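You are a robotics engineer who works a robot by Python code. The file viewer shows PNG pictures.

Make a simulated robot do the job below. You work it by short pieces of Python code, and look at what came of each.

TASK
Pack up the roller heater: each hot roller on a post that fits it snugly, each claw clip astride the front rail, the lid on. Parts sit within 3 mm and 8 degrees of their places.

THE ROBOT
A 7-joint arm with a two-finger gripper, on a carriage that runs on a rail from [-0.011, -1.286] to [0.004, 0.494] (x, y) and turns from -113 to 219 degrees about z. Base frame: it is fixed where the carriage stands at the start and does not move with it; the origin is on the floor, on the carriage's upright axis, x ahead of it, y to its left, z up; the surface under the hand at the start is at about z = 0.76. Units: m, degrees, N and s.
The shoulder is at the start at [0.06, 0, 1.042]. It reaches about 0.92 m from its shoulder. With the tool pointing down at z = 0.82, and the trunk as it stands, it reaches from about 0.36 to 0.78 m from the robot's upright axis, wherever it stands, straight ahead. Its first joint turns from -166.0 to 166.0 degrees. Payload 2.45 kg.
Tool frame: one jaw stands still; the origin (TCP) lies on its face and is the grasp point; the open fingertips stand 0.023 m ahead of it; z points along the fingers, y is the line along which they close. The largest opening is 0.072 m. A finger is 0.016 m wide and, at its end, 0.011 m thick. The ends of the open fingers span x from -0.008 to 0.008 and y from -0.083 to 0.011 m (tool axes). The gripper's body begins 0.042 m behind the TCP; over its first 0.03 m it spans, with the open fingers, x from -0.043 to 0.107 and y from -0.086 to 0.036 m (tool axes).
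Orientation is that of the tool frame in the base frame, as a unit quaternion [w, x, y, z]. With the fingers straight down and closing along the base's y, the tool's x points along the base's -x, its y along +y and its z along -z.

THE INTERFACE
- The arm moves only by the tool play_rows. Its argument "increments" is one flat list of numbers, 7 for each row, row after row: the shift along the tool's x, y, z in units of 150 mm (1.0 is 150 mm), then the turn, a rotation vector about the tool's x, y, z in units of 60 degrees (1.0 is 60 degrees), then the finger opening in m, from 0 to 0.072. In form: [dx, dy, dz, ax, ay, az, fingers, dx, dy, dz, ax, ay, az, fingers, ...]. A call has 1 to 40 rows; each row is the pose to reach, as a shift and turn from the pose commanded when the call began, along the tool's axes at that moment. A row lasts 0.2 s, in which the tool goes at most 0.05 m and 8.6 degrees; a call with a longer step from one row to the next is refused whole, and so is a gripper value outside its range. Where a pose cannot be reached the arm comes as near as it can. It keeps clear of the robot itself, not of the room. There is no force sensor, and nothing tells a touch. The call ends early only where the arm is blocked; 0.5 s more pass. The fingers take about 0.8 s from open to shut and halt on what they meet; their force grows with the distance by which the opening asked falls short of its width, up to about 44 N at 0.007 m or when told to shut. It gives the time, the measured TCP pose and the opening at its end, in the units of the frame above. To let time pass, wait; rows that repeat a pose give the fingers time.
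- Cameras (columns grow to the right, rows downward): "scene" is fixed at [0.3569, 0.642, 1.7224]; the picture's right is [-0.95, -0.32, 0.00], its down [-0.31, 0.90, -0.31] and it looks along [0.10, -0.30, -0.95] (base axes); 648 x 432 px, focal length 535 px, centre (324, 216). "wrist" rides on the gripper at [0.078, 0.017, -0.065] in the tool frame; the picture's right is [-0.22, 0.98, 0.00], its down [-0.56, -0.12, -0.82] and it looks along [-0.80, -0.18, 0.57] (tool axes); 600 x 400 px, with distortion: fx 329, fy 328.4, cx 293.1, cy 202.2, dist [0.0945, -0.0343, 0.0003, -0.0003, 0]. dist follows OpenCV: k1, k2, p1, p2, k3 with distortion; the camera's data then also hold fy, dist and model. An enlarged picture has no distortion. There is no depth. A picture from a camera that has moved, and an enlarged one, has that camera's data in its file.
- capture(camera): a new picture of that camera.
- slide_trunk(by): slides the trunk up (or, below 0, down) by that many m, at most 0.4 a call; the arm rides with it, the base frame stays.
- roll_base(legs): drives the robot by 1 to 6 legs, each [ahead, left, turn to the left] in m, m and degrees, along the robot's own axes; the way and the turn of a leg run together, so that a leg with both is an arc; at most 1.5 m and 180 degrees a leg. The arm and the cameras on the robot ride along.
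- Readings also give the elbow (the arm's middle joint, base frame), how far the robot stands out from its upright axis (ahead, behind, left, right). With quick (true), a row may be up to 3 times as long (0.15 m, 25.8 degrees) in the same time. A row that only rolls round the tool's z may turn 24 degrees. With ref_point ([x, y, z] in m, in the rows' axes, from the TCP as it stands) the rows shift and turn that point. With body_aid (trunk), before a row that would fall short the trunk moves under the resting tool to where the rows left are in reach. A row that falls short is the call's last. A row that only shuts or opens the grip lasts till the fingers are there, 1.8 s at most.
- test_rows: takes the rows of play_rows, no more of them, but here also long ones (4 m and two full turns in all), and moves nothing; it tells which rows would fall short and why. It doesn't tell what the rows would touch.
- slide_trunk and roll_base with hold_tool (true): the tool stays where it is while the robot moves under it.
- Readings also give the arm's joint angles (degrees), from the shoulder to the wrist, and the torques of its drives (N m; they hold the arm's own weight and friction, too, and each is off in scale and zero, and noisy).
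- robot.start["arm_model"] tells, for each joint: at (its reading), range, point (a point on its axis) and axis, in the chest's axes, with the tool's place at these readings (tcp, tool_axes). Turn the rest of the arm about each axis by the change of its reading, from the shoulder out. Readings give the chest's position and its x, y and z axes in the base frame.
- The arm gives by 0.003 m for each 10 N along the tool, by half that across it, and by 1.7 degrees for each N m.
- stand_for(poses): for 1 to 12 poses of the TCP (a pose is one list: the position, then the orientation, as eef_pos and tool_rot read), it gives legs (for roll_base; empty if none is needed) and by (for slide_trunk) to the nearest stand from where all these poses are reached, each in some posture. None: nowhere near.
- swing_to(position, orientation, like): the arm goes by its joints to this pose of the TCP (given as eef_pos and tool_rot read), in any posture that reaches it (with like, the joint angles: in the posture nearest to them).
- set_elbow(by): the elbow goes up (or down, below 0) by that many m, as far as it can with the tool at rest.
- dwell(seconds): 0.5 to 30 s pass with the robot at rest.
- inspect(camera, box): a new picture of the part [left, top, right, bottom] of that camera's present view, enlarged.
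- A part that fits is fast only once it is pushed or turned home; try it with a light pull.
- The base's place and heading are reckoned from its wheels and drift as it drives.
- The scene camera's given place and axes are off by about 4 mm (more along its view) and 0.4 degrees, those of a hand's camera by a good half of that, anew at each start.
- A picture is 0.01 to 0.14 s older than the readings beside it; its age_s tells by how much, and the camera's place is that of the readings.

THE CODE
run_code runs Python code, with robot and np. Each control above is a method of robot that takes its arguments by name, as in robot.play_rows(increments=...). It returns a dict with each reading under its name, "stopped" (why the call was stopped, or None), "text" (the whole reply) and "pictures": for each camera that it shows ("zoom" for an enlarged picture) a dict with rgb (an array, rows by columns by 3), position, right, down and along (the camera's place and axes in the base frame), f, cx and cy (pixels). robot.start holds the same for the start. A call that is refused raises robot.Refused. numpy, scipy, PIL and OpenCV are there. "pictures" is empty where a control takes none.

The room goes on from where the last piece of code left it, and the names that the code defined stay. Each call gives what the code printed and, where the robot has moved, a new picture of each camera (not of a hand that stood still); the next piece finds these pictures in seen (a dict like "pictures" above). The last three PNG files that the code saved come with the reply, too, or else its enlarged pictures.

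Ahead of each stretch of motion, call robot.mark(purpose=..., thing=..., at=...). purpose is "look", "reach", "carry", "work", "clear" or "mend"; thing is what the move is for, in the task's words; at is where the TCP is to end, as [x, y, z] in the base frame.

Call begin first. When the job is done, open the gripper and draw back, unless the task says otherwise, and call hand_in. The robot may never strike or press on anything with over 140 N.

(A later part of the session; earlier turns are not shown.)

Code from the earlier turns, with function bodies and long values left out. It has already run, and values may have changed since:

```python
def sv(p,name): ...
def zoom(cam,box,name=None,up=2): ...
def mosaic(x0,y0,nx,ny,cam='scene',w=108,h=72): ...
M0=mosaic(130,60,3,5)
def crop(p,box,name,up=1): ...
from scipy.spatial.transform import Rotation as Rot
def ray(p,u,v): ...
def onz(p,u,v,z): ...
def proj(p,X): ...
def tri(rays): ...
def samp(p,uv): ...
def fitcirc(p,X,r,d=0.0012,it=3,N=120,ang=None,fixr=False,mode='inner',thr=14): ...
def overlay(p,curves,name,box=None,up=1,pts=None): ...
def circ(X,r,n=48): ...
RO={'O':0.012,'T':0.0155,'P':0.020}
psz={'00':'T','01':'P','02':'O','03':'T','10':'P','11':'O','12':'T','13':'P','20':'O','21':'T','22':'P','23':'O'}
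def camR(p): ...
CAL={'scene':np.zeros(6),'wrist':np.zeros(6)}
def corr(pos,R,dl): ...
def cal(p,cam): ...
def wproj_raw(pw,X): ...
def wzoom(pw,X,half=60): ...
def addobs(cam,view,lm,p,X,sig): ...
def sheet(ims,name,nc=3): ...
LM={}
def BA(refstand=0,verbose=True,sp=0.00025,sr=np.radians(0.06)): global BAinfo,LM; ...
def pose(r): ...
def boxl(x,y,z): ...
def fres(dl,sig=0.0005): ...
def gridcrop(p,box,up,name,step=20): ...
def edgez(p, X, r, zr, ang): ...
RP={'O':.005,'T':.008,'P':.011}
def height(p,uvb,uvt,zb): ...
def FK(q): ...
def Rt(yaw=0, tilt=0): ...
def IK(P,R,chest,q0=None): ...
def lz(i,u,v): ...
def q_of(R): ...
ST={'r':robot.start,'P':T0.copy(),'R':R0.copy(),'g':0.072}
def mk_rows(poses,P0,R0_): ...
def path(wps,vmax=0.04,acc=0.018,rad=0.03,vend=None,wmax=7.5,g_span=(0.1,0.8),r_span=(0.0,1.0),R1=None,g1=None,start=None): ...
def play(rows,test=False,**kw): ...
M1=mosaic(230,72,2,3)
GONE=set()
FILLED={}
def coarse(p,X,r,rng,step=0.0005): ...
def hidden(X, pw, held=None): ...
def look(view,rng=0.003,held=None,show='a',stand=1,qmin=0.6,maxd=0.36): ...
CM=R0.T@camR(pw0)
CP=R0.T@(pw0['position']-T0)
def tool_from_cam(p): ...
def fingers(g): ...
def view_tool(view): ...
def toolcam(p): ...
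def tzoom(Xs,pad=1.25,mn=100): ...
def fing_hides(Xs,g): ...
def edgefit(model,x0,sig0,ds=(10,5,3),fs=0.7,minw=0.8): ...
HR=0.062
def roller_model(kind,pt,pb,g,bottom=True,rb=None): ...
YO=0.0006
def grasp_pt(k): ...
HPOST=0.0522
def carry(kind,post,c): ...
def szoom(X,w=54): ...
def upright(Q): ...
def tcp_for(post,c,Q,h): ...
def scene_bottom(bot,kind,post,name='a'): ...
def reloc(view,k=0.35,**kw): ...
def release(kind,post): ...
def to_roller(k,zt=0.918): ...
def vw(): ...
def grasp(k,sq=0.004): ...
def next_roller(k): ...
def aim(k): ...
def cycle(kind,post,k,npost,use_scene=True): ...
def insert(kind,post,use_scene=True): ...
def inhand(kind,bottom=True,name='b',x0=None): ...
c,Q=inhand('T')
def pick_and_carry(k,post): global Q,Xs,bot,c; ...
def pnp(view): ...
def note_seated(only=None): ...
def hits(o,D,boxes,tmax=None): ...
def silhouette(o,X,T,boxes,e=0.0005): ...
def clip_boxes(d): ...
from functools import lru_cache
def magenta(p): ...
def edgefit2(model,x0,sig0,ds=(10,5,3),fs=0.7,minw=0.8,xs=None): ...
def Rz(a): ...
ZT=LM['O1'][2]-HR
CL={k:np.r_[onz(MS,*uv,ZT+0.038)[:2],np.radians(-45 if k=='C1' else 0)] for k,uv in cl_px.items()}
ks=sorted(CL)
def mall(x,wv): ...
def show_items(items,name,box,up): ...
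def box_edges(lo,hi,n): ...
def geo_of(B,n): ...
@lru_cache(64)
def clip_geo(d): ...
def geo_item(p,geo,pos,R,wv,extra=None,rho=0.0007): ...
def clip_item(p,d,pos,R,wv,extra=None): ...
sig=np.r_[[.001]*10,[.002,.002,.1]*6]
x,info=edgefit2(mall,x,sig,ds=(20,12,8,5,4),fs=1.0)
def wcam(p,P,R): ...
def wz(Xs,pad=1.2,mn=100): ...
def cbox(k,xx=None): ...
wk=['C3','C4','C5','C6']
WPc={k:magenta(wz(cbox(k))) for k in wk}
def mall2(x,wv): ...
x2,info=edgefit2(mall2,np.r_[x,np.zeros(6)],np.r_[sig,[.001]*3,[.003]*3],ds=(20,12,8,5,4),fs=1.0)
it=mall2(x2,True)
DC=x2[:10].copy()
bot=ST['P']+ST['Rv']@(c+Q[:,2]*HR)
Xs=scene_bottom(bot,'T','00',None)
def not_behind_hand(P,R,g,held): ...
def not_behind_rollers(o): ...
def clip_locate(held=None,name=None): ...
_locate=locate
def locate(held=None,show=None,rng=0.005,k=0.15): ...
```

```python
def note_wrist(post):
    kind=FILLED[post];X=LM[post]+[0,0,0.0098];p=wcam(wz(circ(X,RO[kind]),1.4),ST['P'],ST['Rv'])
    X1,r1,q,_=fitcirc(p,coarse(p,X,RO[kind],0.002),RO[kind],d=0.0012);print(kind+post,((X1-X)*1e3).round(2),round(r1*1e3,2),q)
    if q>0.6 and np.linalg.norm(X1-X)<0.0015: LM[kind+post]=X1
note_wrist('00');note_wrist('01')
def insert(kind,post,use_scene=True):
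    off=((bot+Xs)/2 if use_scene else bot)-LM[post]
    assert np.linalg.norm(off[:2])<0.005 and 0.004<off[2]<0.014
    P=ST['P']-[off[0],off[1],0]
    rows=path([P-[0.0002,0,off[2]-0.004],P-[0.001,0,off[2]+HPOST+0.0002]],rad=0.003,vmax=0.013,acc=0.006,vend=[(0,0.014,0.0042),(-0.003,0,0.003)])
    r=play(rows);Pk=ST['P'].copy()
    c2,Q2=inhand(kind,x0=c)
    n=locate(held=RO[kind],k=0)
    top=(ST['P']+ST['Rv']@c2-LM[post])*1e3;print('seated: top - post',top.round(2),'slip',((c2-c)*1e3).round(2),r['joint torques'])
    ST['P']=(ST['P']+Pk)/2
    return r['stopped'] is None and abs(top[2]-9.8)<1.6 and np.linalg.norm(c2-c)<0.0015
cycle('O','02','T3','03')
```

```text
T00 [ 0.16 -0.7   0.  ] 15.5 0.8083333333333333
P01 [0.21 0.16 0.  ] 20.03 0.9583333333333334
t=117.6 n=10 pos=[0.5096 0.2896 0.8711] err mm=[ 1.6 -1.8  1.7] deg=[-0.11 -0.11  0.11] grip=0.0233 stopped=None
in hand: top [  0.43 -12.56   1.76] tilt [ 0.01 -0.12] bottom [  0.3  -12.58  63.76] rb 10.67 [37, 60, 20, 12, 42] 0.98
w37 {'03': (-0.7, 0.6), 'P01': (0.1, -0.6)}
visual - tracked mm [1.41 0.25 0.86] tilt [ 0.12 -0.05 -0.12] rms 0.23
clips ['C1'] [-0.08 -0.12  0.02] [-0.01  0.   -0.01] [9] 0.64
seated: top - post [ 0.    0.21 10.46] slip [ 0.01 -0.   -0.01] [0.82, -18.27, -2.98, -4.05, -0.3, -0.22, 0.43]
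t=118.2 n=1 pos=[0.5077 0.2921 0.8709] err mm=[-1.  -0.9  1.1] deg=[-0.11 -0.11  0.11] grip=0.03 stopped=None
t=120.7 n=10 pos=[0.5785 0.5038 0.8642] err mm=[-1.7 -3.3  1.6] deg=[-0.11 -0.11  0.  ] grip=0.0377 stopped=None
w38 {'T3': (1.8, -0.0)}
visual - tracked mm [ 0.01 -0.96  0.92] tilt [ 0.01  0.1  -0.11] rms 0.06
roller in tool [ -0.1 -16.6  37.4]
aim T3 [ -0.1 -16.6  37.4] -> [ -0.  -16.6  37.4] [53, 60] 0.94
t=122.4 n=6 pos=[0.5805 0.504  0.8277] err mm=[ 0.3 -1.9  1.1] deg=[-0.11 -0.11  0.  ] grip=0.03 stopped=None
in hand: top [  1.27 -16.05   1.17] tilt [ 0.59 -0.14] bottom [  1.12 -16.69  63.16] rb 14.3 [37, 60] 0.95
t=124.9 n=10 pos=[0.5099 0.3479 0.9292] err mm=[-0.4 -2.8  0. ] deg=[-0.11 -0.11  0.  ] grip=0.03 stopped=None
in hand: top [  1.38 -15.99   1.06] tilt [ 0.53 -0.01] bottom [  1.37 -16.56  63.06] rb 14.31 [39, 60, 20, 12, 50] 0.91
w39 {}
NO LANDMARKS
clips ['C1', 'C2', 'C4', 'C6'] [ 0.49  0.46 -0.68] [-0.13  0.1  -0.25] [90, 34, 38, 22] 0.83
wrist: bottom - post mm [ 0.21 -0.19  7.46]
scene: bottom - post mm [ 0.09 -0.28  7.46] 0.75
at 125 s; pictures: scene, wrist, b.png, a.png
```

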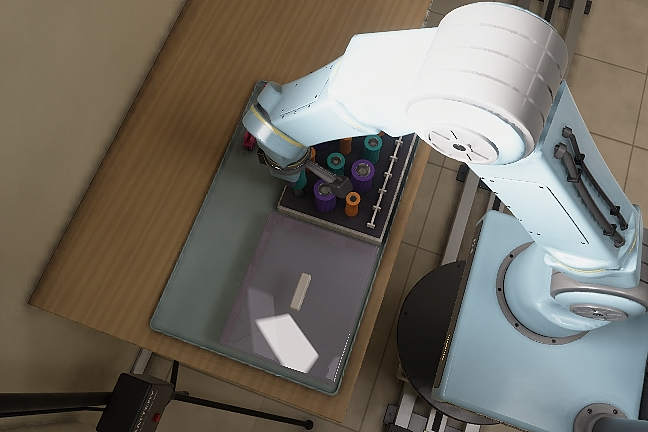

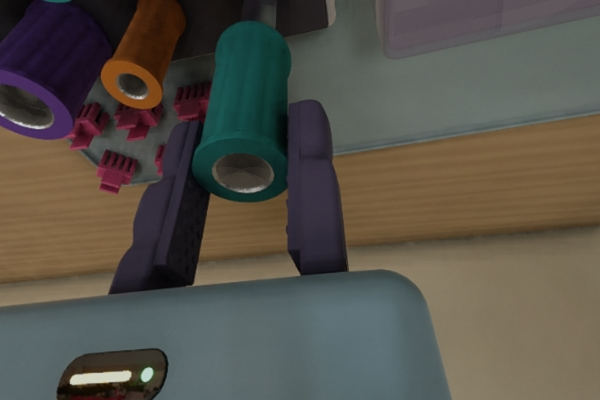

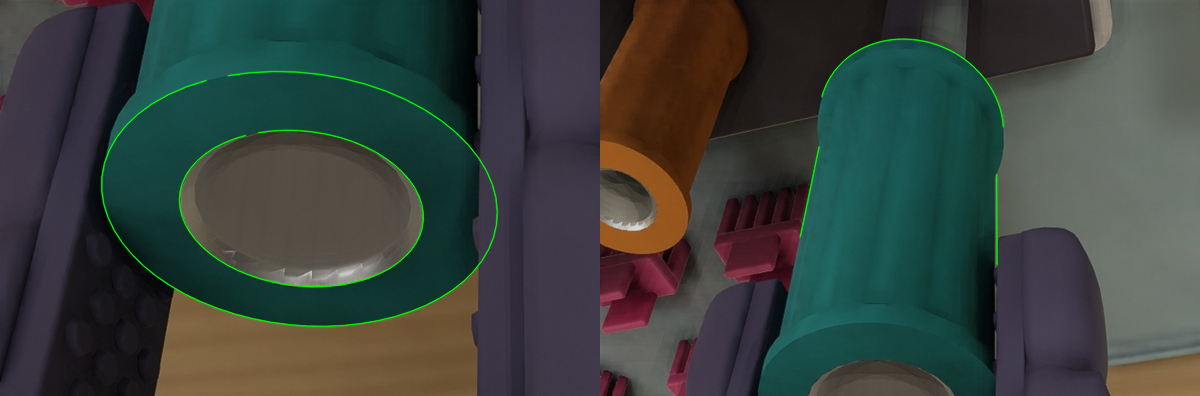

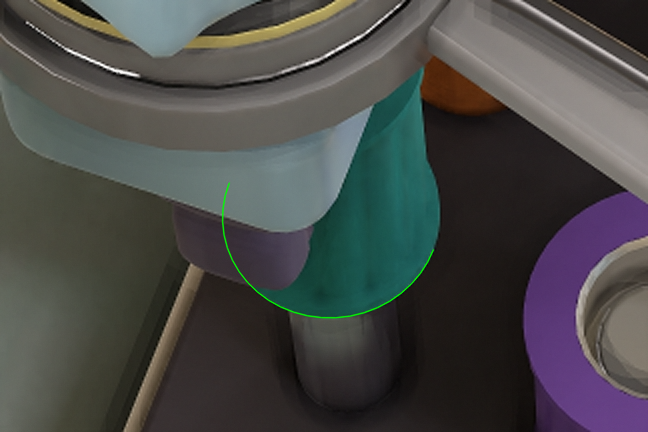

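```python
note_wrist('02')
ok=insert('T','03');print(ok)
MS=cal(M0,'scene');MS1=cal(M1,'scene')
ZP=LM['00'][2]-HPOST
def rail_geo(d):
    pitch,wr,hr,wd,td,hd=d
    B=[((-wr/2,-3*pitch,0),(wr/2,3*pitch,hr))];n=[(0,90,0)]
    for i in range(7):
        y=(i-3)*pitch;B.append(((-wd/2,y-td/2,0),(wd/2,y+td/2,hd)));n.append((8,1,5))
    return geo_of(B,n)
def mr(x,wv):
    g=rail_geo(x[3:9]);return [geo_item(p,g,np.r_[x[:2],ZP],Rz(x[2]),wv,rho=0.0006) for p in (MS,MS1)]
xr,info=edgefit2(mr,[0.3664,0.2515,-0.0028,0.0337,0.004,0.014,0.014,0.003,0.0145],[.002,.002,.01,.001,.001,.001,.001,.001,.002],ds=(25,15,8,5,4),fs=1.0,minw=3)
print(xr,info)
show_items(mr(xr,True)[:1],'a',(1380,370,1720,1030),2)
print(ZP,BAinfo['grid'])
```

```text
O02 [0.04 0.44 0.  ] 11.99 0.975
t=127.1 n=10 pos=[0.51   0.3491 0.8696] err mm=[ 0.3 -2.3  1. ] deg=[-0.11 -0.11  0.  ] grip=0.03 stopped=None
in hand: top [  1.41 -15.99   1.03] tilt [ 0.56 -0.02] bottom [  1.39 -16.6   63.03] rb 14.09 [39, 60, 9, 12, 29] 0.91
w40 {'O02': (0.0, 0.7)}
visual - tracked mm [ 0.55 -0.26  0.72] tilt [-0.    0.08 -0.03] rms 0.02
clips ['C1'] [-0.63 -0.36  0.34] [-0.04  0.02 -0.01] [45] 0.98
seated: top - post [-0.9   0.14 10.66] slip [ 0.03 -0.01 -0.03] [0.85, -18.44, -2.48, -3.97, -0.11, -0.06, 0.36]
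True
[ 0.3667  0.2509 -0.0024  0.034   0.004   0.0148  0.014   0.0028  0.0157] {'n': [317, 317], 'inl': 0.9936908517350158, 'sd': array([0.    , 0.0001, 0.0001, 0.    , 0.    , 0.0008, 0.    , 0.0001, 0.0002])}
0.8058178088108047 [ 0.5086  0.167  -0.0028  0.05    0.0559  0.858   0.8261]
at 127 s; pictures: scene, wrist, b.png, a.png
```

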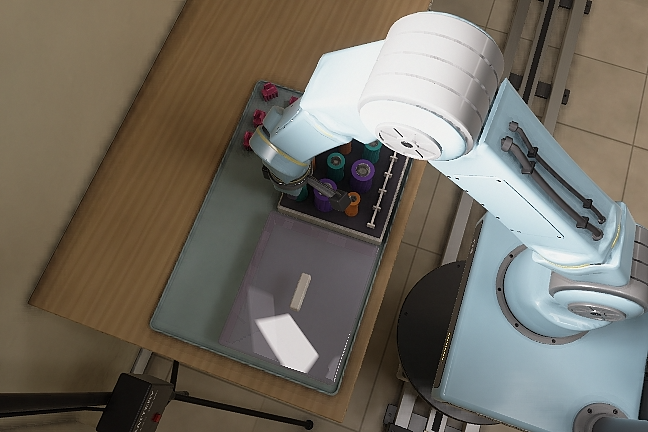

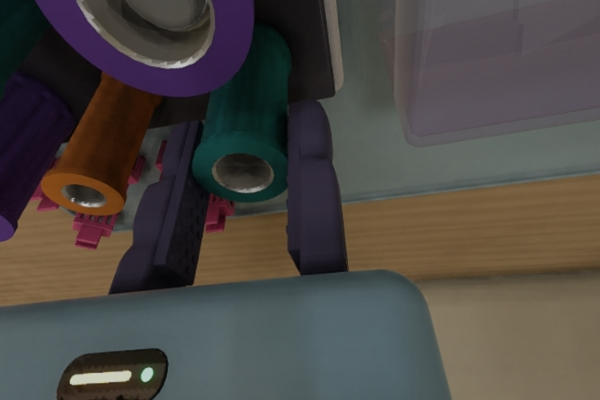

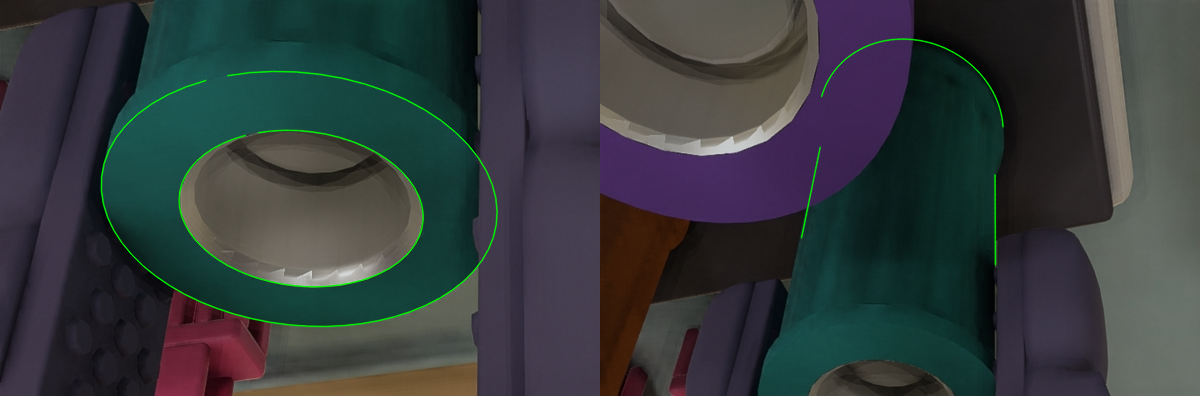

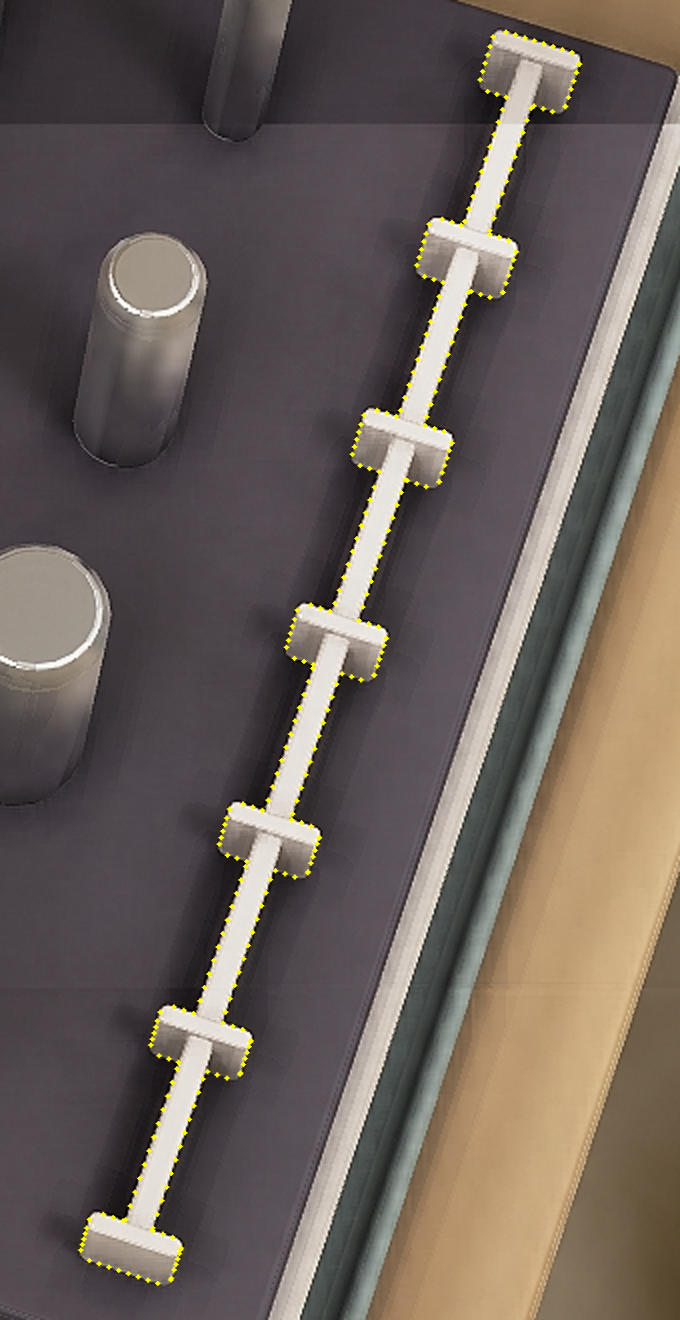

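```python
RAIL=xr.copy();TILT=12
def slot(i): return np.r_[RAIL[:2],ZP]+Rz(RAIL[2])@[0,(i-2.5)*RAIL[3],0]
WL=DC[5]
def clip_grasp(k,gap=0.0):
    yaw=CL[k][2];R=Rt(np.degrees(yaw),TILT)
    tip=np.r_[CL[k][:2],ZT]+Rz(yaw)@[-0.001,WL/2+YO+gap,0.0275]
    return tip-R[:,2]*0.023,R
def to_clip(k,zt=0.915,test=False):
    G,R=clip_grasp(k,0.0013);P=ST['P'].copy();g0=ST['g']
    rows=path([[P[0],P[1],zt],[G[0],G[1],zt],G+[0,0,0.021]],rad=[0.018,0.03],R1=R,r_span=(0.2,0.85))
    rows=[(p,R_,g0 if np.linalg.norm(p-P)<0.06 else 0.0225) for p,R_,g in rows]
    if test: return play(rows,test=True)
    robot.mark(purpose='reach',thing='claw clip',at=list(G))
    return play(rows)
def clip_in_tool(pos0,R0_,g,sig,name='b',ds=(25,15,8,5),extra=None,starts=((0,0,0),)):
    B=np.array([[a,b,z] for a in(-.009,.009) for b in(-.016,.016) for z in(-.001,.039)])@R0_.T+pos0
    p=magenta(tzoom(B,1.25));ex=lambda X:~fing_hides(X,g)&(extra(X) if extra else True)
    def m(x,wv): return [clip_item(p,DC,pos0+x[:3],Rot.from_rotvec(x[3:]).as_matrix()@R0_,wv,ex)]
    best=None
    for s in starts:
        x,info=edgefit2(m,np.zeros(6),sig,ds=ds,fs=1.0,xs=np.r_[s,0,0,0])
        if best is None or info['inl']>best[1]['inl']: best=x,info
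    x,info=best
    it=m(x,True)[0]
    if name: overlay(p,[],name,up=1.5,pts=it[1][it[3]])
    print('clip in tool: shift',(x[:3]*1e3).round(2),'turn',np.degrees(x[3:]).round(2),info['n'],round(info['inl'],2),'sd',(info['sd'][:3]*1e3).round(2))
    return pos0+x[:3],Rot.from_rotvec(x[3:]).as_matrix()@R0_,info['inl']
ST3=((0,0,0),(0,0,.002),(0,0,-.002),(0,.002,0),(0,-.002,0))
def aim_clip(k):
    P,R=ST['P'],ST['R'];pos=np.r_[CL[k][:2],ZT]
    f2=not_behind_rollers(wcam({},P,R)['position'])
    pt,Rc,q=clip_in_tool(R.T@(pos-P),R.T@Rz(CL[k][2]),ST['g'],[.002]*3+[.004]*3,extra=lambda X:f2(P+X@R.T),starts=ST3)
    assert q>0.55
    Rv=Rz(CL[k][2])@Rc.T;P1=pos-Rv@pt;print('visual - tracked',((P1-P)*1e3).round(2),np.degrees(Rot.from_matrix(Rv@R.T).as_rotvec()).round(2))
    ST['P']=pos-R@pt;ST['Rv']=R
release('T','03')
print(to_clip('C6',test=True))
r=to_clip('C6')
aim_clip('C6')
```

```text
t=127.8 n=1 pos=[0.5094 0.3503 0.8713] err mm=[-0.2 -2.3  2.1] deg=[-0.11 -0.11  0.  ] grip=0.0374 stopped=None
every row is in reach
t=129.8 n=8 pos=[0.5866 0.2647 0.837 ] err mm=[-1.7 -0.7  1.9] deg=[ 0.11 -0.29 -0.08] grip=0.022 stopped=None
clip in tool: shift [-0.5  -1.77  0.81] turn [ 0.   -0.01  0.12] [54] 0.56 sd [0.15 0.07 0.22]
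visual - tracked [-0.34  1.74  0.9 ] [0.03 0.01 0.12]
at 130 s; pictures: scene, wrist, b.png
```

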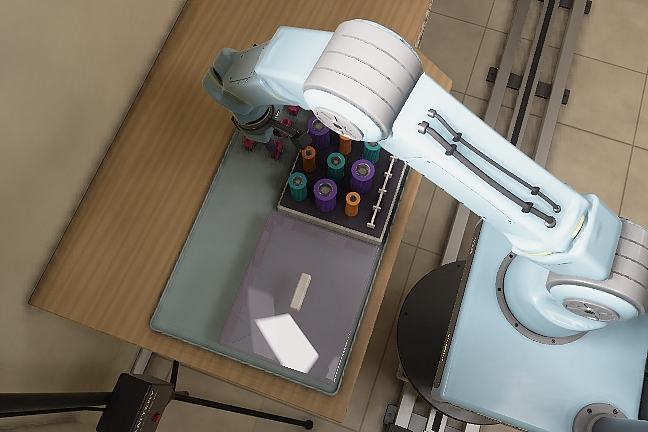

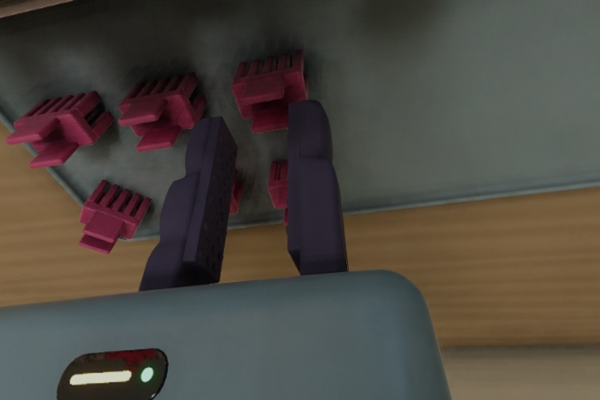

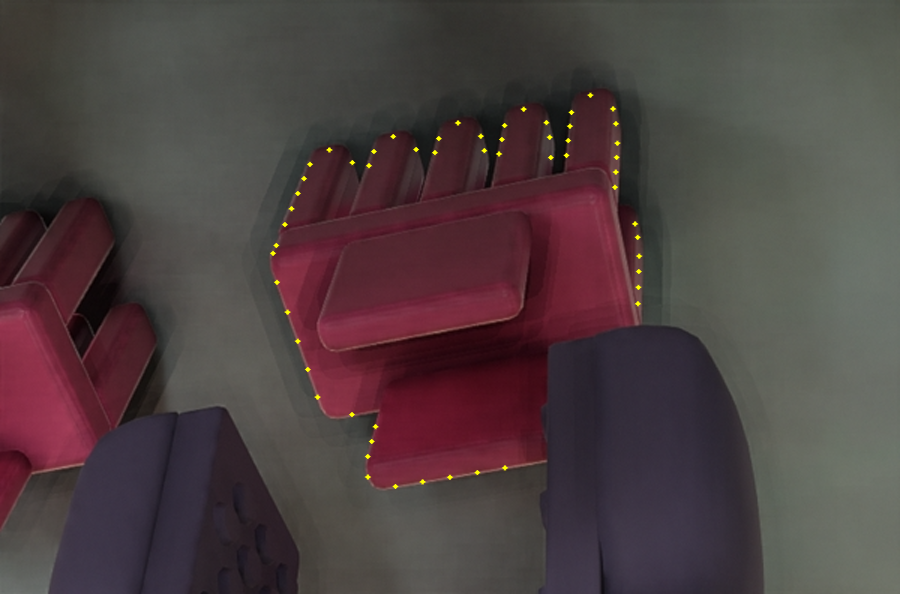

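```python
def magenta(p):
    q=dict(p);im=np.asarray(p['rgb']).astype(np.float32);m=np.clip((im[...,0]-1.1*im[...,1])/(im.sum(2)+60)*300,-5,200)
    q['_f']=np.stack([m,m*0,m*0],-1);return q
def clip_boxes(d):
    L,W,h1,h2,h3,Lw,Wo,t,lu,lv=d
    B=[((-W/2,-L/2,h1),(W/2,L/2,h2))];n=[(10,16,3)]
    for s in (-1,1):
        B.append(((min(s*Wo,s*(Wo-t)),-Lw/2,h2),(max(s*Wo,s*(Wo-t)),Lw/2,h3)));n.append((1,12,8))
        for i in range(5):
            y=(i-2)*(L-lu)/4
            B.append(((min(s*W/2,s*(W/2-lv)),y-lu/2,0),(max(s*W/2,s*(W/2-lv)),y+lu/2,h1)));n.append((2,2,6))
    return B,n
clip_geo.cache_clear()
MSm=magenta(cal(M0,'scene'));wk=['C6','C4','C2','C1'];WPc={k:magenta(wz(cbox(k),1.1)) for k in wk}
exh=not_behind_hand(ST['P'],ST['Rv'],ST['g'],None)
def mall2(x,wv):
    P=ST['P']+x[28:31];R=Rot.from_rotvec(x[31:34]).as_matrix()@ST['Rv']
    return mall(x,wv)+[clip_item(wcam(WPc[k],P,R),x[:10],np.r_[x[10+3*ks.index(k):12+3*ks.index(k)],ZT],Rz(x[12+3*ks.index(k)]),wv,exh) for k in wk]
x3,info=edgefit2(mall2,np.r_[DC,np.ravel([CL[k] for k in ks]),np.zeros(6)],np.r_[[.0005]*10,[.0005,.0005,.02]*6,[.001]*3,[.003]*3],ds=(15,10,6,4),fs=1.0)
print(x3[:10]*1e3,info['n'],info['inl']);print(x3[10:28].reshape(6,3),x3[28:31]*1e3,np.degrees(x3[31:]))
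it=mall2(x3,True)
sheet([overlay(a[0],[],None,pts=a[1][a[3]],up=1.4) for a in it[6:]],'b',2)
```

```text
[28.4838 15.409  18.405  23.5143 37.7329 15.4917  7.5284  2.6556  3.7126  4.5772] [124, 84, 80, 81, 81, 81, 78, 76, 95, 117] 0.9208472686733556
[[ 0.642   0.1439 -0.7686]
 [ 0.5843  0.1557 -0.0031]
 [ 0.6393  0.2055  0.0015]
 [ 0.5844  0.2056 -0.0004]
 [ 0.6395  0.2555  0.0021]
 [ 0.5845  0.2556  0.0003]] [ 0.3856 -0.4581 -0.8904] [ 0.129  -0.1378 -0.1528]
at 130 s; pictures: b.png
```

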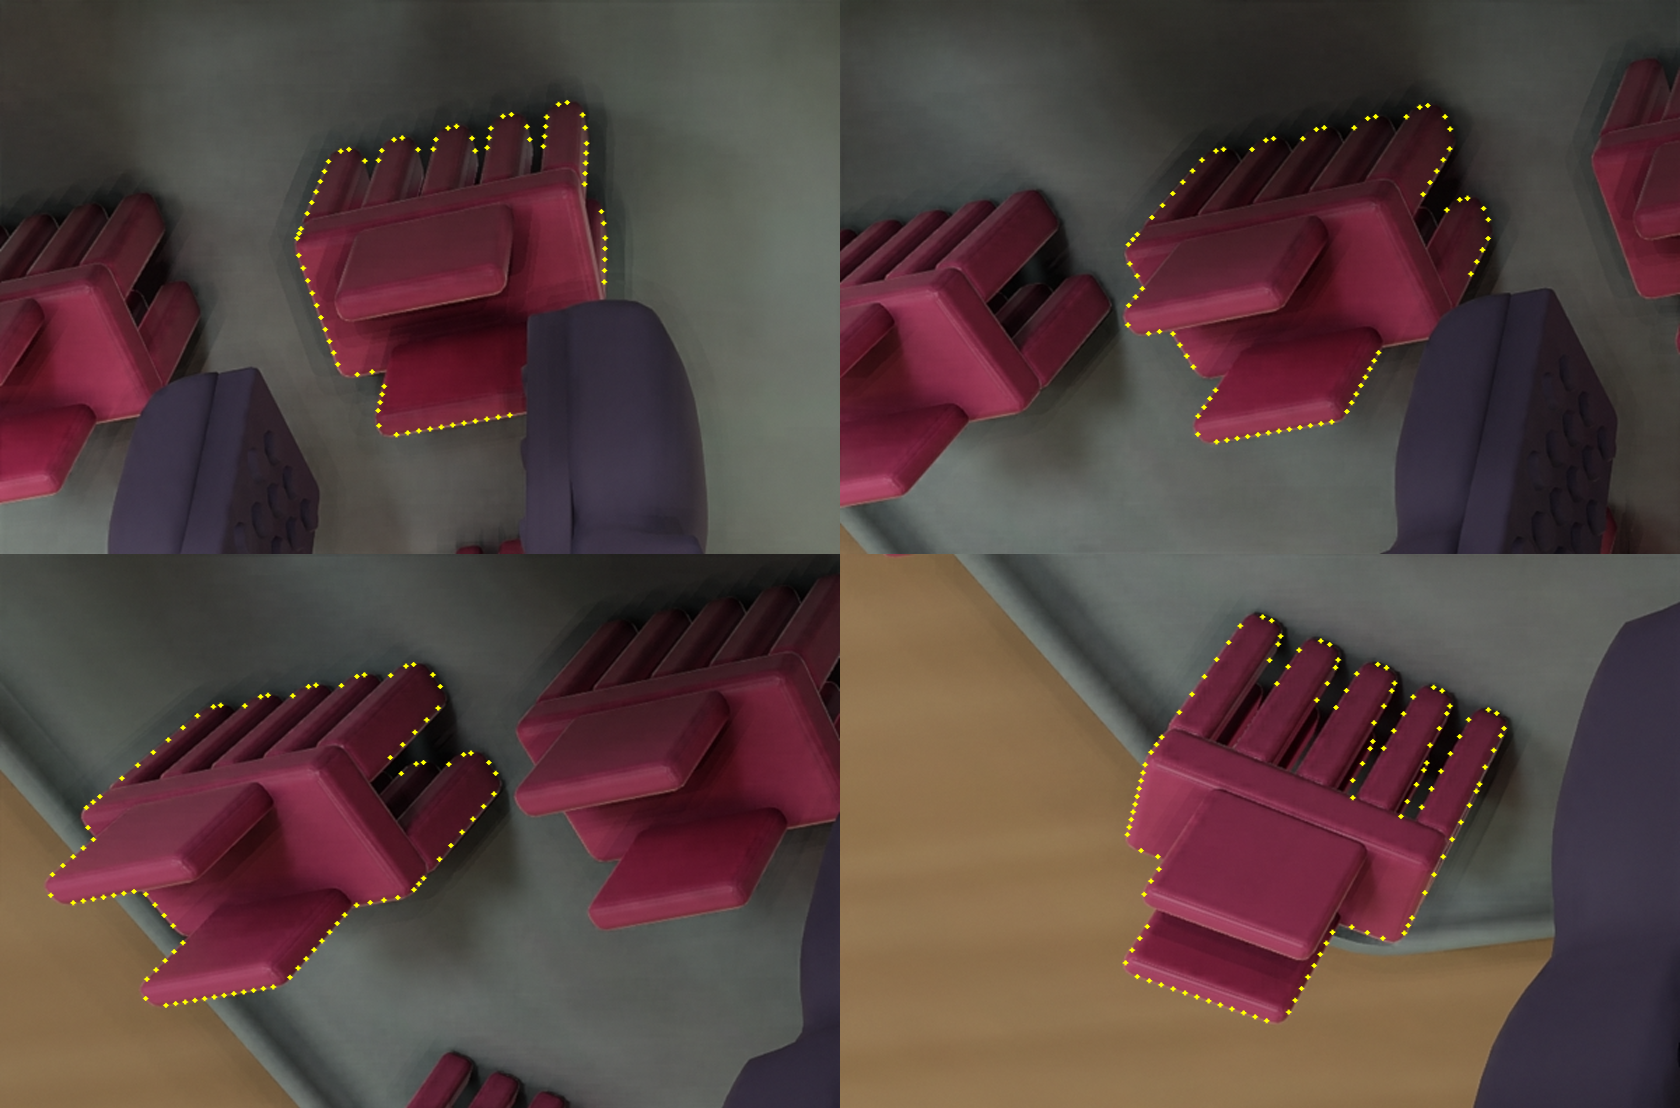

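```python
DC=x3[:10].copy();WL=DC[5]
for i,k in enumerate(ks): CL[k]=x3[10+3*i:13+3*i].copy()
ST['P']=ST['P']+x3[28:31];Pm=ST['P'].copy()
aim_clip('C6');ST['P']=(ST['P']+Pm)/2
def grasp_clip(k):
    global cp,cR
    G1,R=clip_grasp(k,0.0013);G,_=clip_grasp(k,0.0003)
    rows=path([G1+[0,0,0.013],G1+[0,0,0.005],G],rad=0.004,vmax=0.008,acc=0.005,R1=R)
    rows+=[rows[-1],(G,R,WL-0.004)]
    GONE.add(k);r=play(rows)
    pos=np.r_[CL[k][:2],ZT]
    cp,cR,q=clip_in_tool(R.T@(pos-G),R.T@Rz(CL[k][2]),WL,[.002,.001,.002]+[.01]*3,starts=ST3[:3],extra=lambda X:not_behind_rollers(wcam({},G,R)['position'])(G+X@R.T))
    print('cp',cp*1e3);return r,q
r,q=grasp_clip('C6')
```

```text
clip in tool: shift [ 0.59  0.1  -0.72] turn [ 0.   -0.15 -0.15] [78] 0.87 sd [0.11 0.04 0.18]
visual - tracked [ 0.64 -0.08 -0.84] [-0.03  0.15 -0.15]
t=131.6 n=6 pos=[0.5871 0.2608 0.8158] err mm=[-1.2 -3.5  1.7] deg=[ 0.11 -0.29 -0.03] grip=0.0153 stopped=None
clip in tool: shift [0.06 0.16 0.75] turn [ 0.66 -0.12  0.09] [55] 0.8 sd [0.14 0.06 0.23]
cp [-6.6357 -8.4822 50.4419]
at 132 s; pictures: scene, wrist, b.png
```

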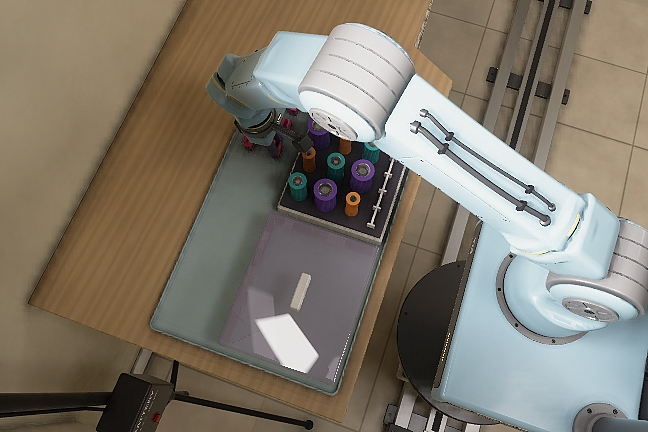

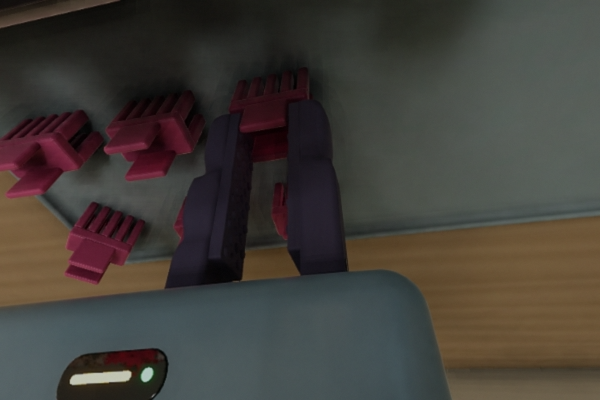

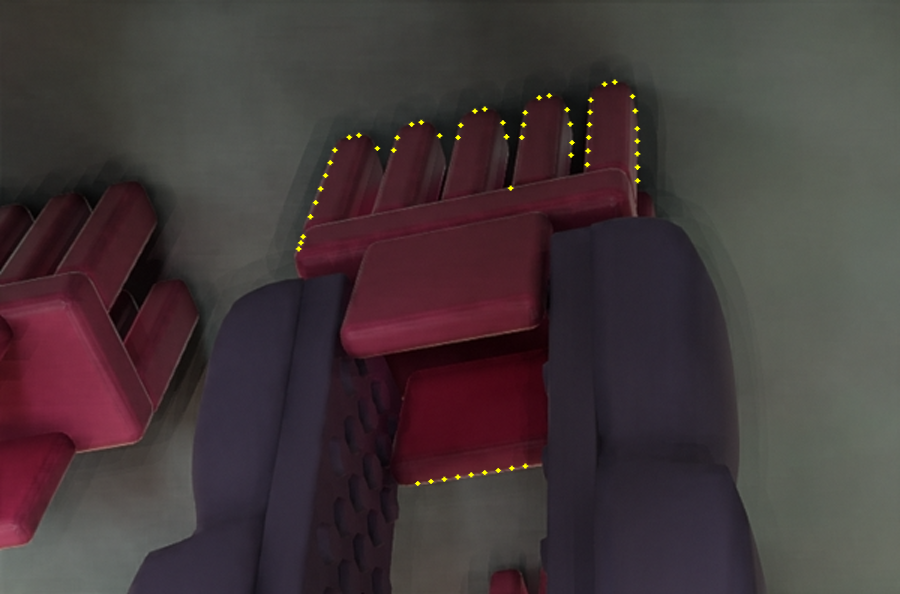

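```python
def first_hit(o,D,boxes):
    D=np.where(np.abs(D)<1e-12,1e-12,D);t=np.full(len(D),np.inf)
    for lo,hi in boxes:
        t0=(np.array(lo)-o)/D;t1=(np.array(hi)-o)/D
        a=np.minimum(t0,t1).max(1);b=np.maximum(t0,t1).min(1)
        t=np.where((a<b)&(b>0),np.minimum(t,a),t)
    return t
def inner_item(p,geo,pos,R,wv,extra=None):
    it=geo_item(p,geo,pos,R,False)
    if not wv: return it
    B,X,T,Nn=geo;o=R.T@(p['position']-pos);D=X-o;L=np.linalg.norm(D,axis=1)
    N=np.cross(D,T);N/=np.linalg.norm(N,axis=1,keepdims=True)+1e-12;N*=np.sign((N*Nn).sum(1))[:,None]
    ti=first_hit(o,D-N*3e-5,B);to=first_hit(o,D+N*3e-5,B);to2=first_hit(o,D+N*6e-4,B)
    vis=(np.abs(ti-1)*L<0.0006)&np.isfinite(to)&((to-1)*L>0.003)&((to2-1)*L>0.003)
    if extra: vis&=extra(it[1])
    return it[:3]+(vis,)
def clip_in_tool(pos0,R0_,g,sig,name='b',ds=(25,15,8,5),extra=None,starts=((0,0,0),)):
    B=np.array([[a,b,z] for a in(-.009,.009) for b in(-.016,.016) for z in(-.001,.039)])@R0_.T+pos0
    p0=tzoom(B,1.25);p=magenta(p0);ex=lambda X:~fing_hides(X,g)&(extra(X) if extra else True)
    def m(x,wv):
        R=Rot.from_rotvec(x[3:]).as_matrix()@R0_
        return [clip_item(p,DC,pos0+x[:3],R,wv,ex),inner_item(p0,clip_geo(tuple(DC)),pos0+x[:3],R,wv,ex)]
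    best=None
    for s in starts:
        x,info=edgefit2(m,np.zeros(6),sig,ds=ds,fs=1.0,xs=np.r_[s,0,0,0])
        if best is None or info['inl']>best[1]['inl']: best=x,info
    x,info=best
    it=m(x,True)
    if name: overlay(p0,[],name,up=1.5,pts=np.vstack([a[1][a[3]] for a in it]))
    print('clip in tool: shift',(x[:3]*1e3).round(2),'turn',np.degrees(x[3:]).round(2),info['n'],round(info['inl'],2),'sd',(info['sd'][:3]*1e3).round(2))
    return pos0+x[:3],Rot.from_rotvec(x[3:]).as_matrix()@R0_,info['inl']
RCT=Rt(0,TILT).T
cp,cR,q=clip_in_tool(cp,RCT,WL,[.002,.001,.002]+[.01]*3,name=None)
HD=RAIL[8];PLACED={}
def carry_clip(i,test=False):
    R=Rt(np.degrees(RAIL[2]),TILT);H=slot(i)+[0,0,HD+0.006]-R@cp;P=ST['P'];zt=0.936
    rows=path([[P[0],P[1],zt],[H[0],H[1],zt],H],rad=[0.04,0.02],R1=R,r_span=(0.15,0.8))
    if test: return play(rows,test=True)
    robot.mark(purpose='carry',thing='claw clip',at=list(H-[0,0,HD+0.006]))
    return play(rows)
def white(p):
    q=dict(p);im=np.asarray(p['rgb']).astype(np.float32);m=im[...,1];q['_f']=np.stack([m,m*0,m*0],-1);return q
def rail_geo2():
    pitch,wr,hr,wd,td,hd=RAIL[3:]
    B=[((-wr/2,-3*pitch,0),(wr/2,3*pitch,hr))];n=[(0,150,0)]
    for i in range(7):
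        y=(i-3)*pitch;B.append(((-wd/2,y-td/2,0),(wd/2,y+td/2,hd)));n.append((12,2,10))
    return geo_of(B,n)
RG=rail_geo2()
def rail_locate(i,held=True,name='a'):
    P,R=ST['P'],ST['Rv'];o=wcam({},P,R)['position'];pics=[]
    for j in (i-1.0,i+1.0):
        c_=slot(np.clip(j,0.5,4.5));Xs_=np.array([c_+[a,b,z] for a in(-.008,.008) for b in(-.037,.037) for z in(0,.016)])
        pics.append(white(wz(Xs_,1.05)))
    obst=[(slot(j),Rz(RAIL[2])) for j in PLACED]+([(P+R@cp,R@cR)] if held else [])
    def ex(Xw):
        v=~fing_hides((Xw-P)@R,ST['r']['gripper_width'])
        for pos,Rc in obst: v&=~hits(Rc.T@(o-pos),(Xw-o)@Rc,[((-.0092,-.0158,-.0015),(.0092,.0158,.025)),((-.009,-.009,.02),(.009,.009,.039))])
        return v
    def m(x,wv):
        Pn=P+x[:3];Rn=Rot.from_rotvec(x[3:]).as_matrix()@R
        return [geo_item(wcam(p,Pn,Rn),RG,np.r_[RAIL[:2],ZP],Rz(RAIL[2]),wv,ex,rho=0.0006) for p in pics]
    x,info=edgefit2(m,np.zeros(6),[.0007]*3+[.002]*3,ds=(20,12,8,5),fs=1.5,minw=1.5)
    print('rail',(x[:3]*1e3).round(2),np.degrees(x[3:]).round(2),info['n'],round(info['inl'],2),'sd',(info['sd'][:3]*1e3).round(2))
    if name: sheet([overlay(a[0],[],None,pts=a[1][a[3]],up=1.3) for a in m(x,True)],name,2)
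    return P+x[:3],Rot.from_rotvec(x[3:]).as_matrix()@R,info['inl']
def clip_offset(i,tag=''):
    pos=ST['P']+ST['Rv']@cp;Rc=ST['Rv']@cR;off=pos-slot(i);rv=Rot.from_matrix(Rc@Rz(RAIL[2]).T).as_rotvec()
    print(tag,'clip - slot mm',(off*1e3).round(2),'deg',np.degrees(rv).round(2));return off,rv
print(carry_clip(5,True))
r=carry_clip(5)
cp,cR,q=clip_in_tool(cp,RCT,WL,[.002,.001,.002]+[.01]*3)
_locate(held=0.008,show='c',k=0);clip_offset(5,'rollers')
ST['P'],ST['Rv'],q=rail_locate(5);off,rv=clip_offset(5,'rail')
```

```text
clip in tool: shift [-0.78 -0.36  1.26] turn [-0.21  0.74 -0.43] [52, 23] 0.72 sd [0.12 0.07 0.18]
every row is in reach
t=134.5 n=12 pos=[0.3725 0.3425 0.8797] err mm=[ 2.1 -2.2  0. ] deg=[ 0.11 -0.29  0.12] grip=0.0153 stopped=None
clip in tool: shift [ 1.    0.34 -1.45] turn [-0.25  0.35  0.11] [52, 22] 0.65 sd [0.18 0.07 0.29]
w41 {}
NO LANDMARKS
rollers clip - slot mm [-0.68  0.34 23.36] deg [ 0.22  0.35 -0.16]
rail [ 2.18 -0.65 -0.13] [0.09 0.23 0.08] [122, 125] 0.8 sd [0.12 0.1  0.12]
rail clip - slot mm [ 1.3  -0.23 23.24] deg [ 0.3   0.58 -0.08]
at 134 s; pictures: scene, wrist, b.png, a.png
```

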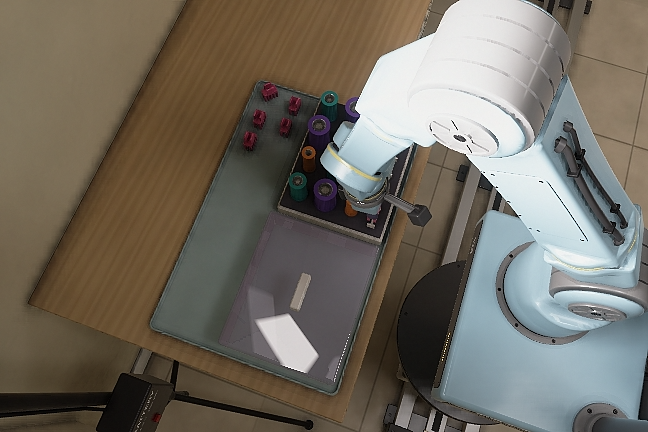

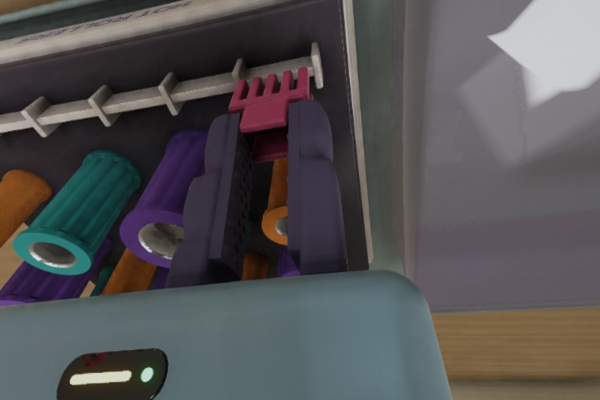

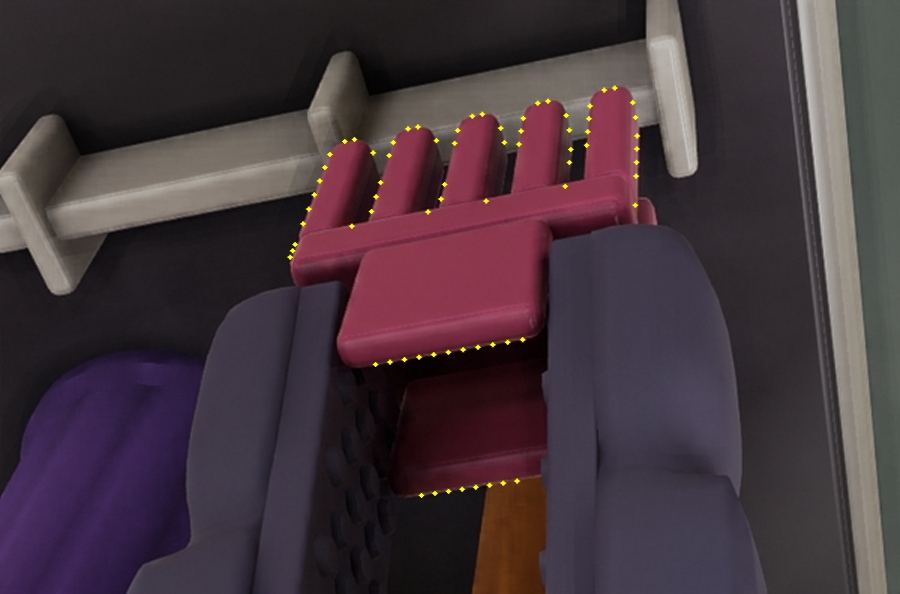

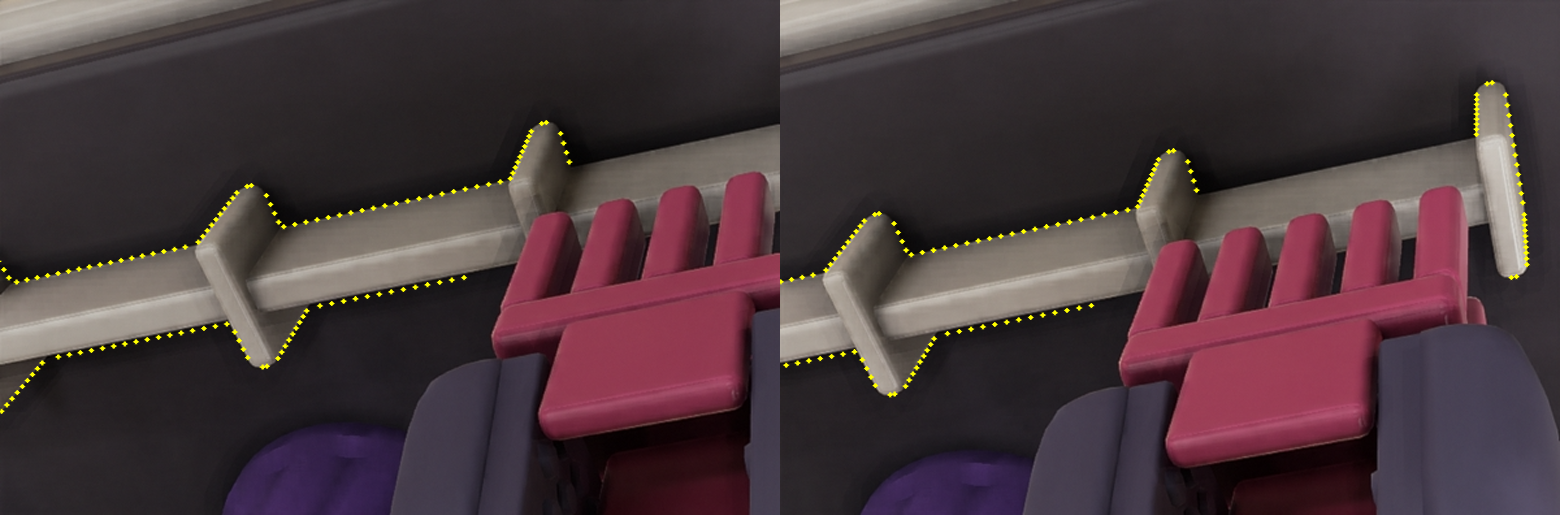

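```python
pos=ST['P']+ST['Rv']@cp;Rc=ST['Rv']@cR
ps=szoom(pos+[0,0,0.005],45)
it=clip_item(magenta(ps),DC,pos,Rc,True);it2=geo_item(ps,RG,np.r_[RAIL[:2],ZP],Rz(RAIL[2]),True,rho=0.0006)
overlay(ps,[],'a',up=2,pts=np.vstack([it[1][it[3]],it2[1][it2[3]]]))
```

```text
at 134 s; pictures: a.png
```

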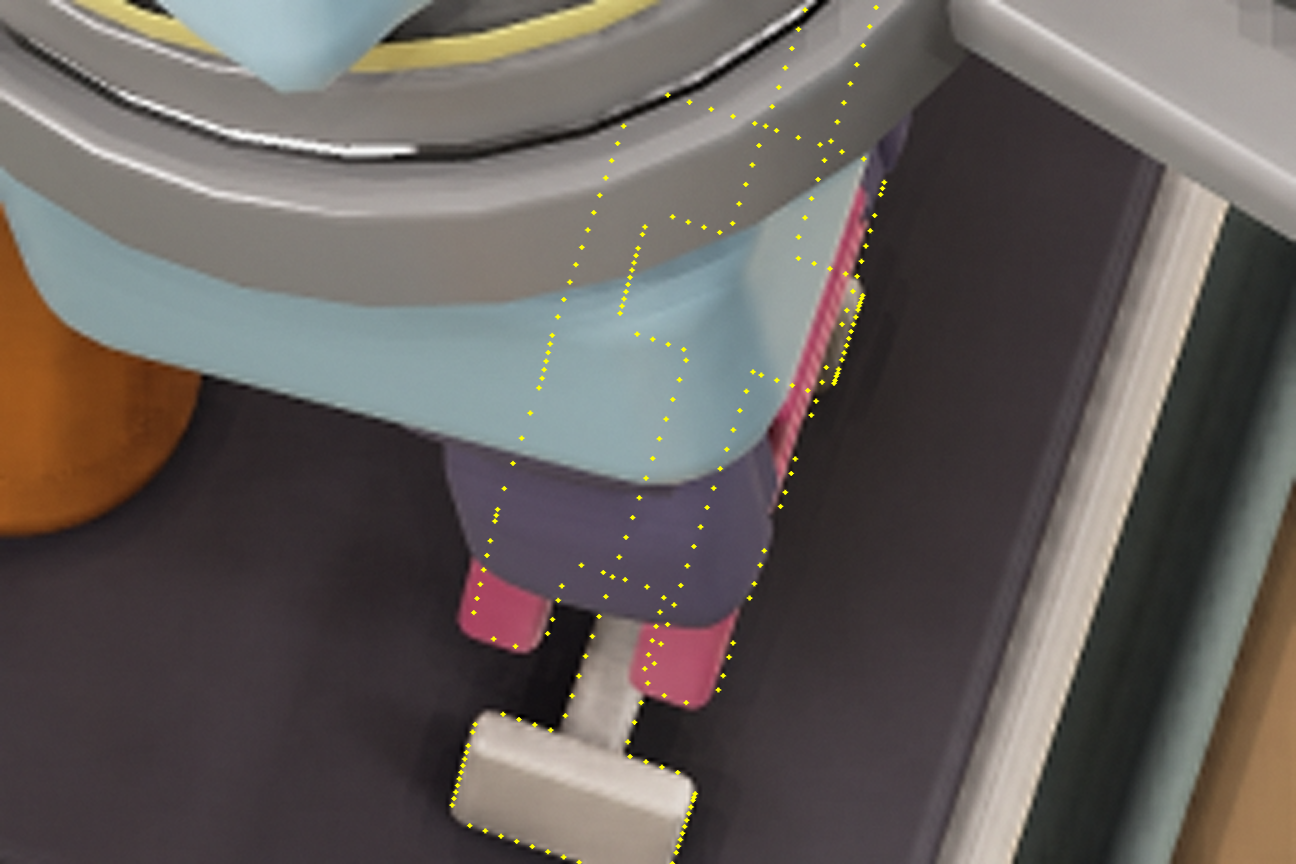

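```python
def hand_hides(o,Xw,P,R,g):
    B=[((-.0095,-.0005,-.045),(.0095,.0135,.0237)),((-.0095,-g-.0135,-.045),(.0095,-g+.0005,.0237)),((-.021,-.086,-.11),(.021,.027,-.040)),((-.04,-.055,-.2),(.04,.038,-.085))]
    return hits(R.T@(o-P),(Xw-o)@R,B,1.0)
CB=[((-.0087,-.0153,-.001),(.0087,.0153,.0245)),((-.0085,-.0088,.02),(.0085,.0088,.0388))]
def joint(i,name='a',sc=.002):
    global cp,cR
    P,R=ST['P'],ST['Rv'];o=wcam({},P,R)['position'];pics=[]
    for j in (i-1.0,i+1.0):
        c_=slot(np.clip(j,0.5,4.5));pics.append(white(wz(np.array([c_+[a,b,z] for a in(-.008,.008) for b in(-.037,.037) for z in(0,.016)]),1.05)))
    B=np.array([[a,b,z] for a in(-.009,.009) for b in(-.016,.016) for z in(-.001,.039)])@cR.T+cp
    p0=tzoom(B,1.25);pm=magenta(p0);ps0=szoom(P+R@cp+[0,0,.005],54);ps=magenta(ps0)
    placed=[(slot(j),Rz(RAIL[2])) for j in PLACED]
    def behind(o,Xw,obst):
        h=np.zeros(len(Xw),bool)
        for pos,Rc in obst: h|=hits(Rc.T@(o-pos),(Xw-o)@Rc,CB)
        return h
    exr=lambda Xw:~fing_hides((Xw-P)@R,WL)&~behind(o,Xw,placed+[(P+R@cp,R@cR)])
    exc=lambda Xt:~fing_hides(Xt,WL)&~behind(o,P+Xt@R.T,placed)
    exs=lambda Xw:~hand_hides(ps['position'],Xw,P,R,WL)&~behind(ps['position'],Xw,placed)
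    def un(x): return P+x[:3],Rot.from_rotvec(x[3:6]).as_matrix()@R,cp+x[6:9],Rot.from_rotvec(x[9:]).as_matrix()@RCT
    def m(x,wv):
        Pn,Rn,c_,Q_=un(x);G=clip_geo(tuple(DC))
        return [geo_item(wcam(p,Pn,Rn),RG,np.r_[RAIL[:2],ZP],Rz(RAIL[2]),wv,exr,rho=0.0006) for p in pics]+[geo_item(pm,G,c_,Q_,wv,exc),inner_item(p0,G,c_,Q_,wv,exc),geo_item(ps,G,Pn+Rn@c_,Rn@Q_,wv,exs)]
    x,info=edgefit2(m,np.zeros(12),[.001]*3+[.003]*3+[sc,.001,sc]+[.01]*3,ds=(20,14,10,6,5),fs=1.5,minw=1.0)
    it=m(x,True)
    if name:
        ims=[overlay(a[0],[],None,pts=a[1][a[3]])[:396,:600] for a in (it[0],it[1])]+[overlay(p0,[],None,pts=np.vstack([a[1][a[3]] for a in it[2:4]]))[:396,:600],overlay(ps0,[],None,pts=it[4][1][it[4][3]])[18:414,24:624]]
        sheet(ims,name,2)
    print('joint',(x[:3]*1e3).round(2),np.degrees(x[3:6]).round(2),(x[6:9]*1e3).round(2),np.degrees(x[9:]).round(2),info['n'],round(info['inl'],2))
    ST['P'],ST['Rv'],cp,cR=un(x);print('cp',cp*1e3)
    return clip_offset(i,'joint')
off,rv=joint(5)
```

```text
joint [ 0.57 -0.06  0.06] [ 0.05  0.46 -0.  ] [-0.12 -0.02  0.26] [-0.37  0.42  0.02] [145, 157, 52, 21, 5] 0.83
cp [-6.524  -8.5189 50.5063]
joint clip - slot mm [ 1.52 -0.27 23.05] deg [ 0.5   1.12 -0.02]
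at 134 s; pictures: a.png
```

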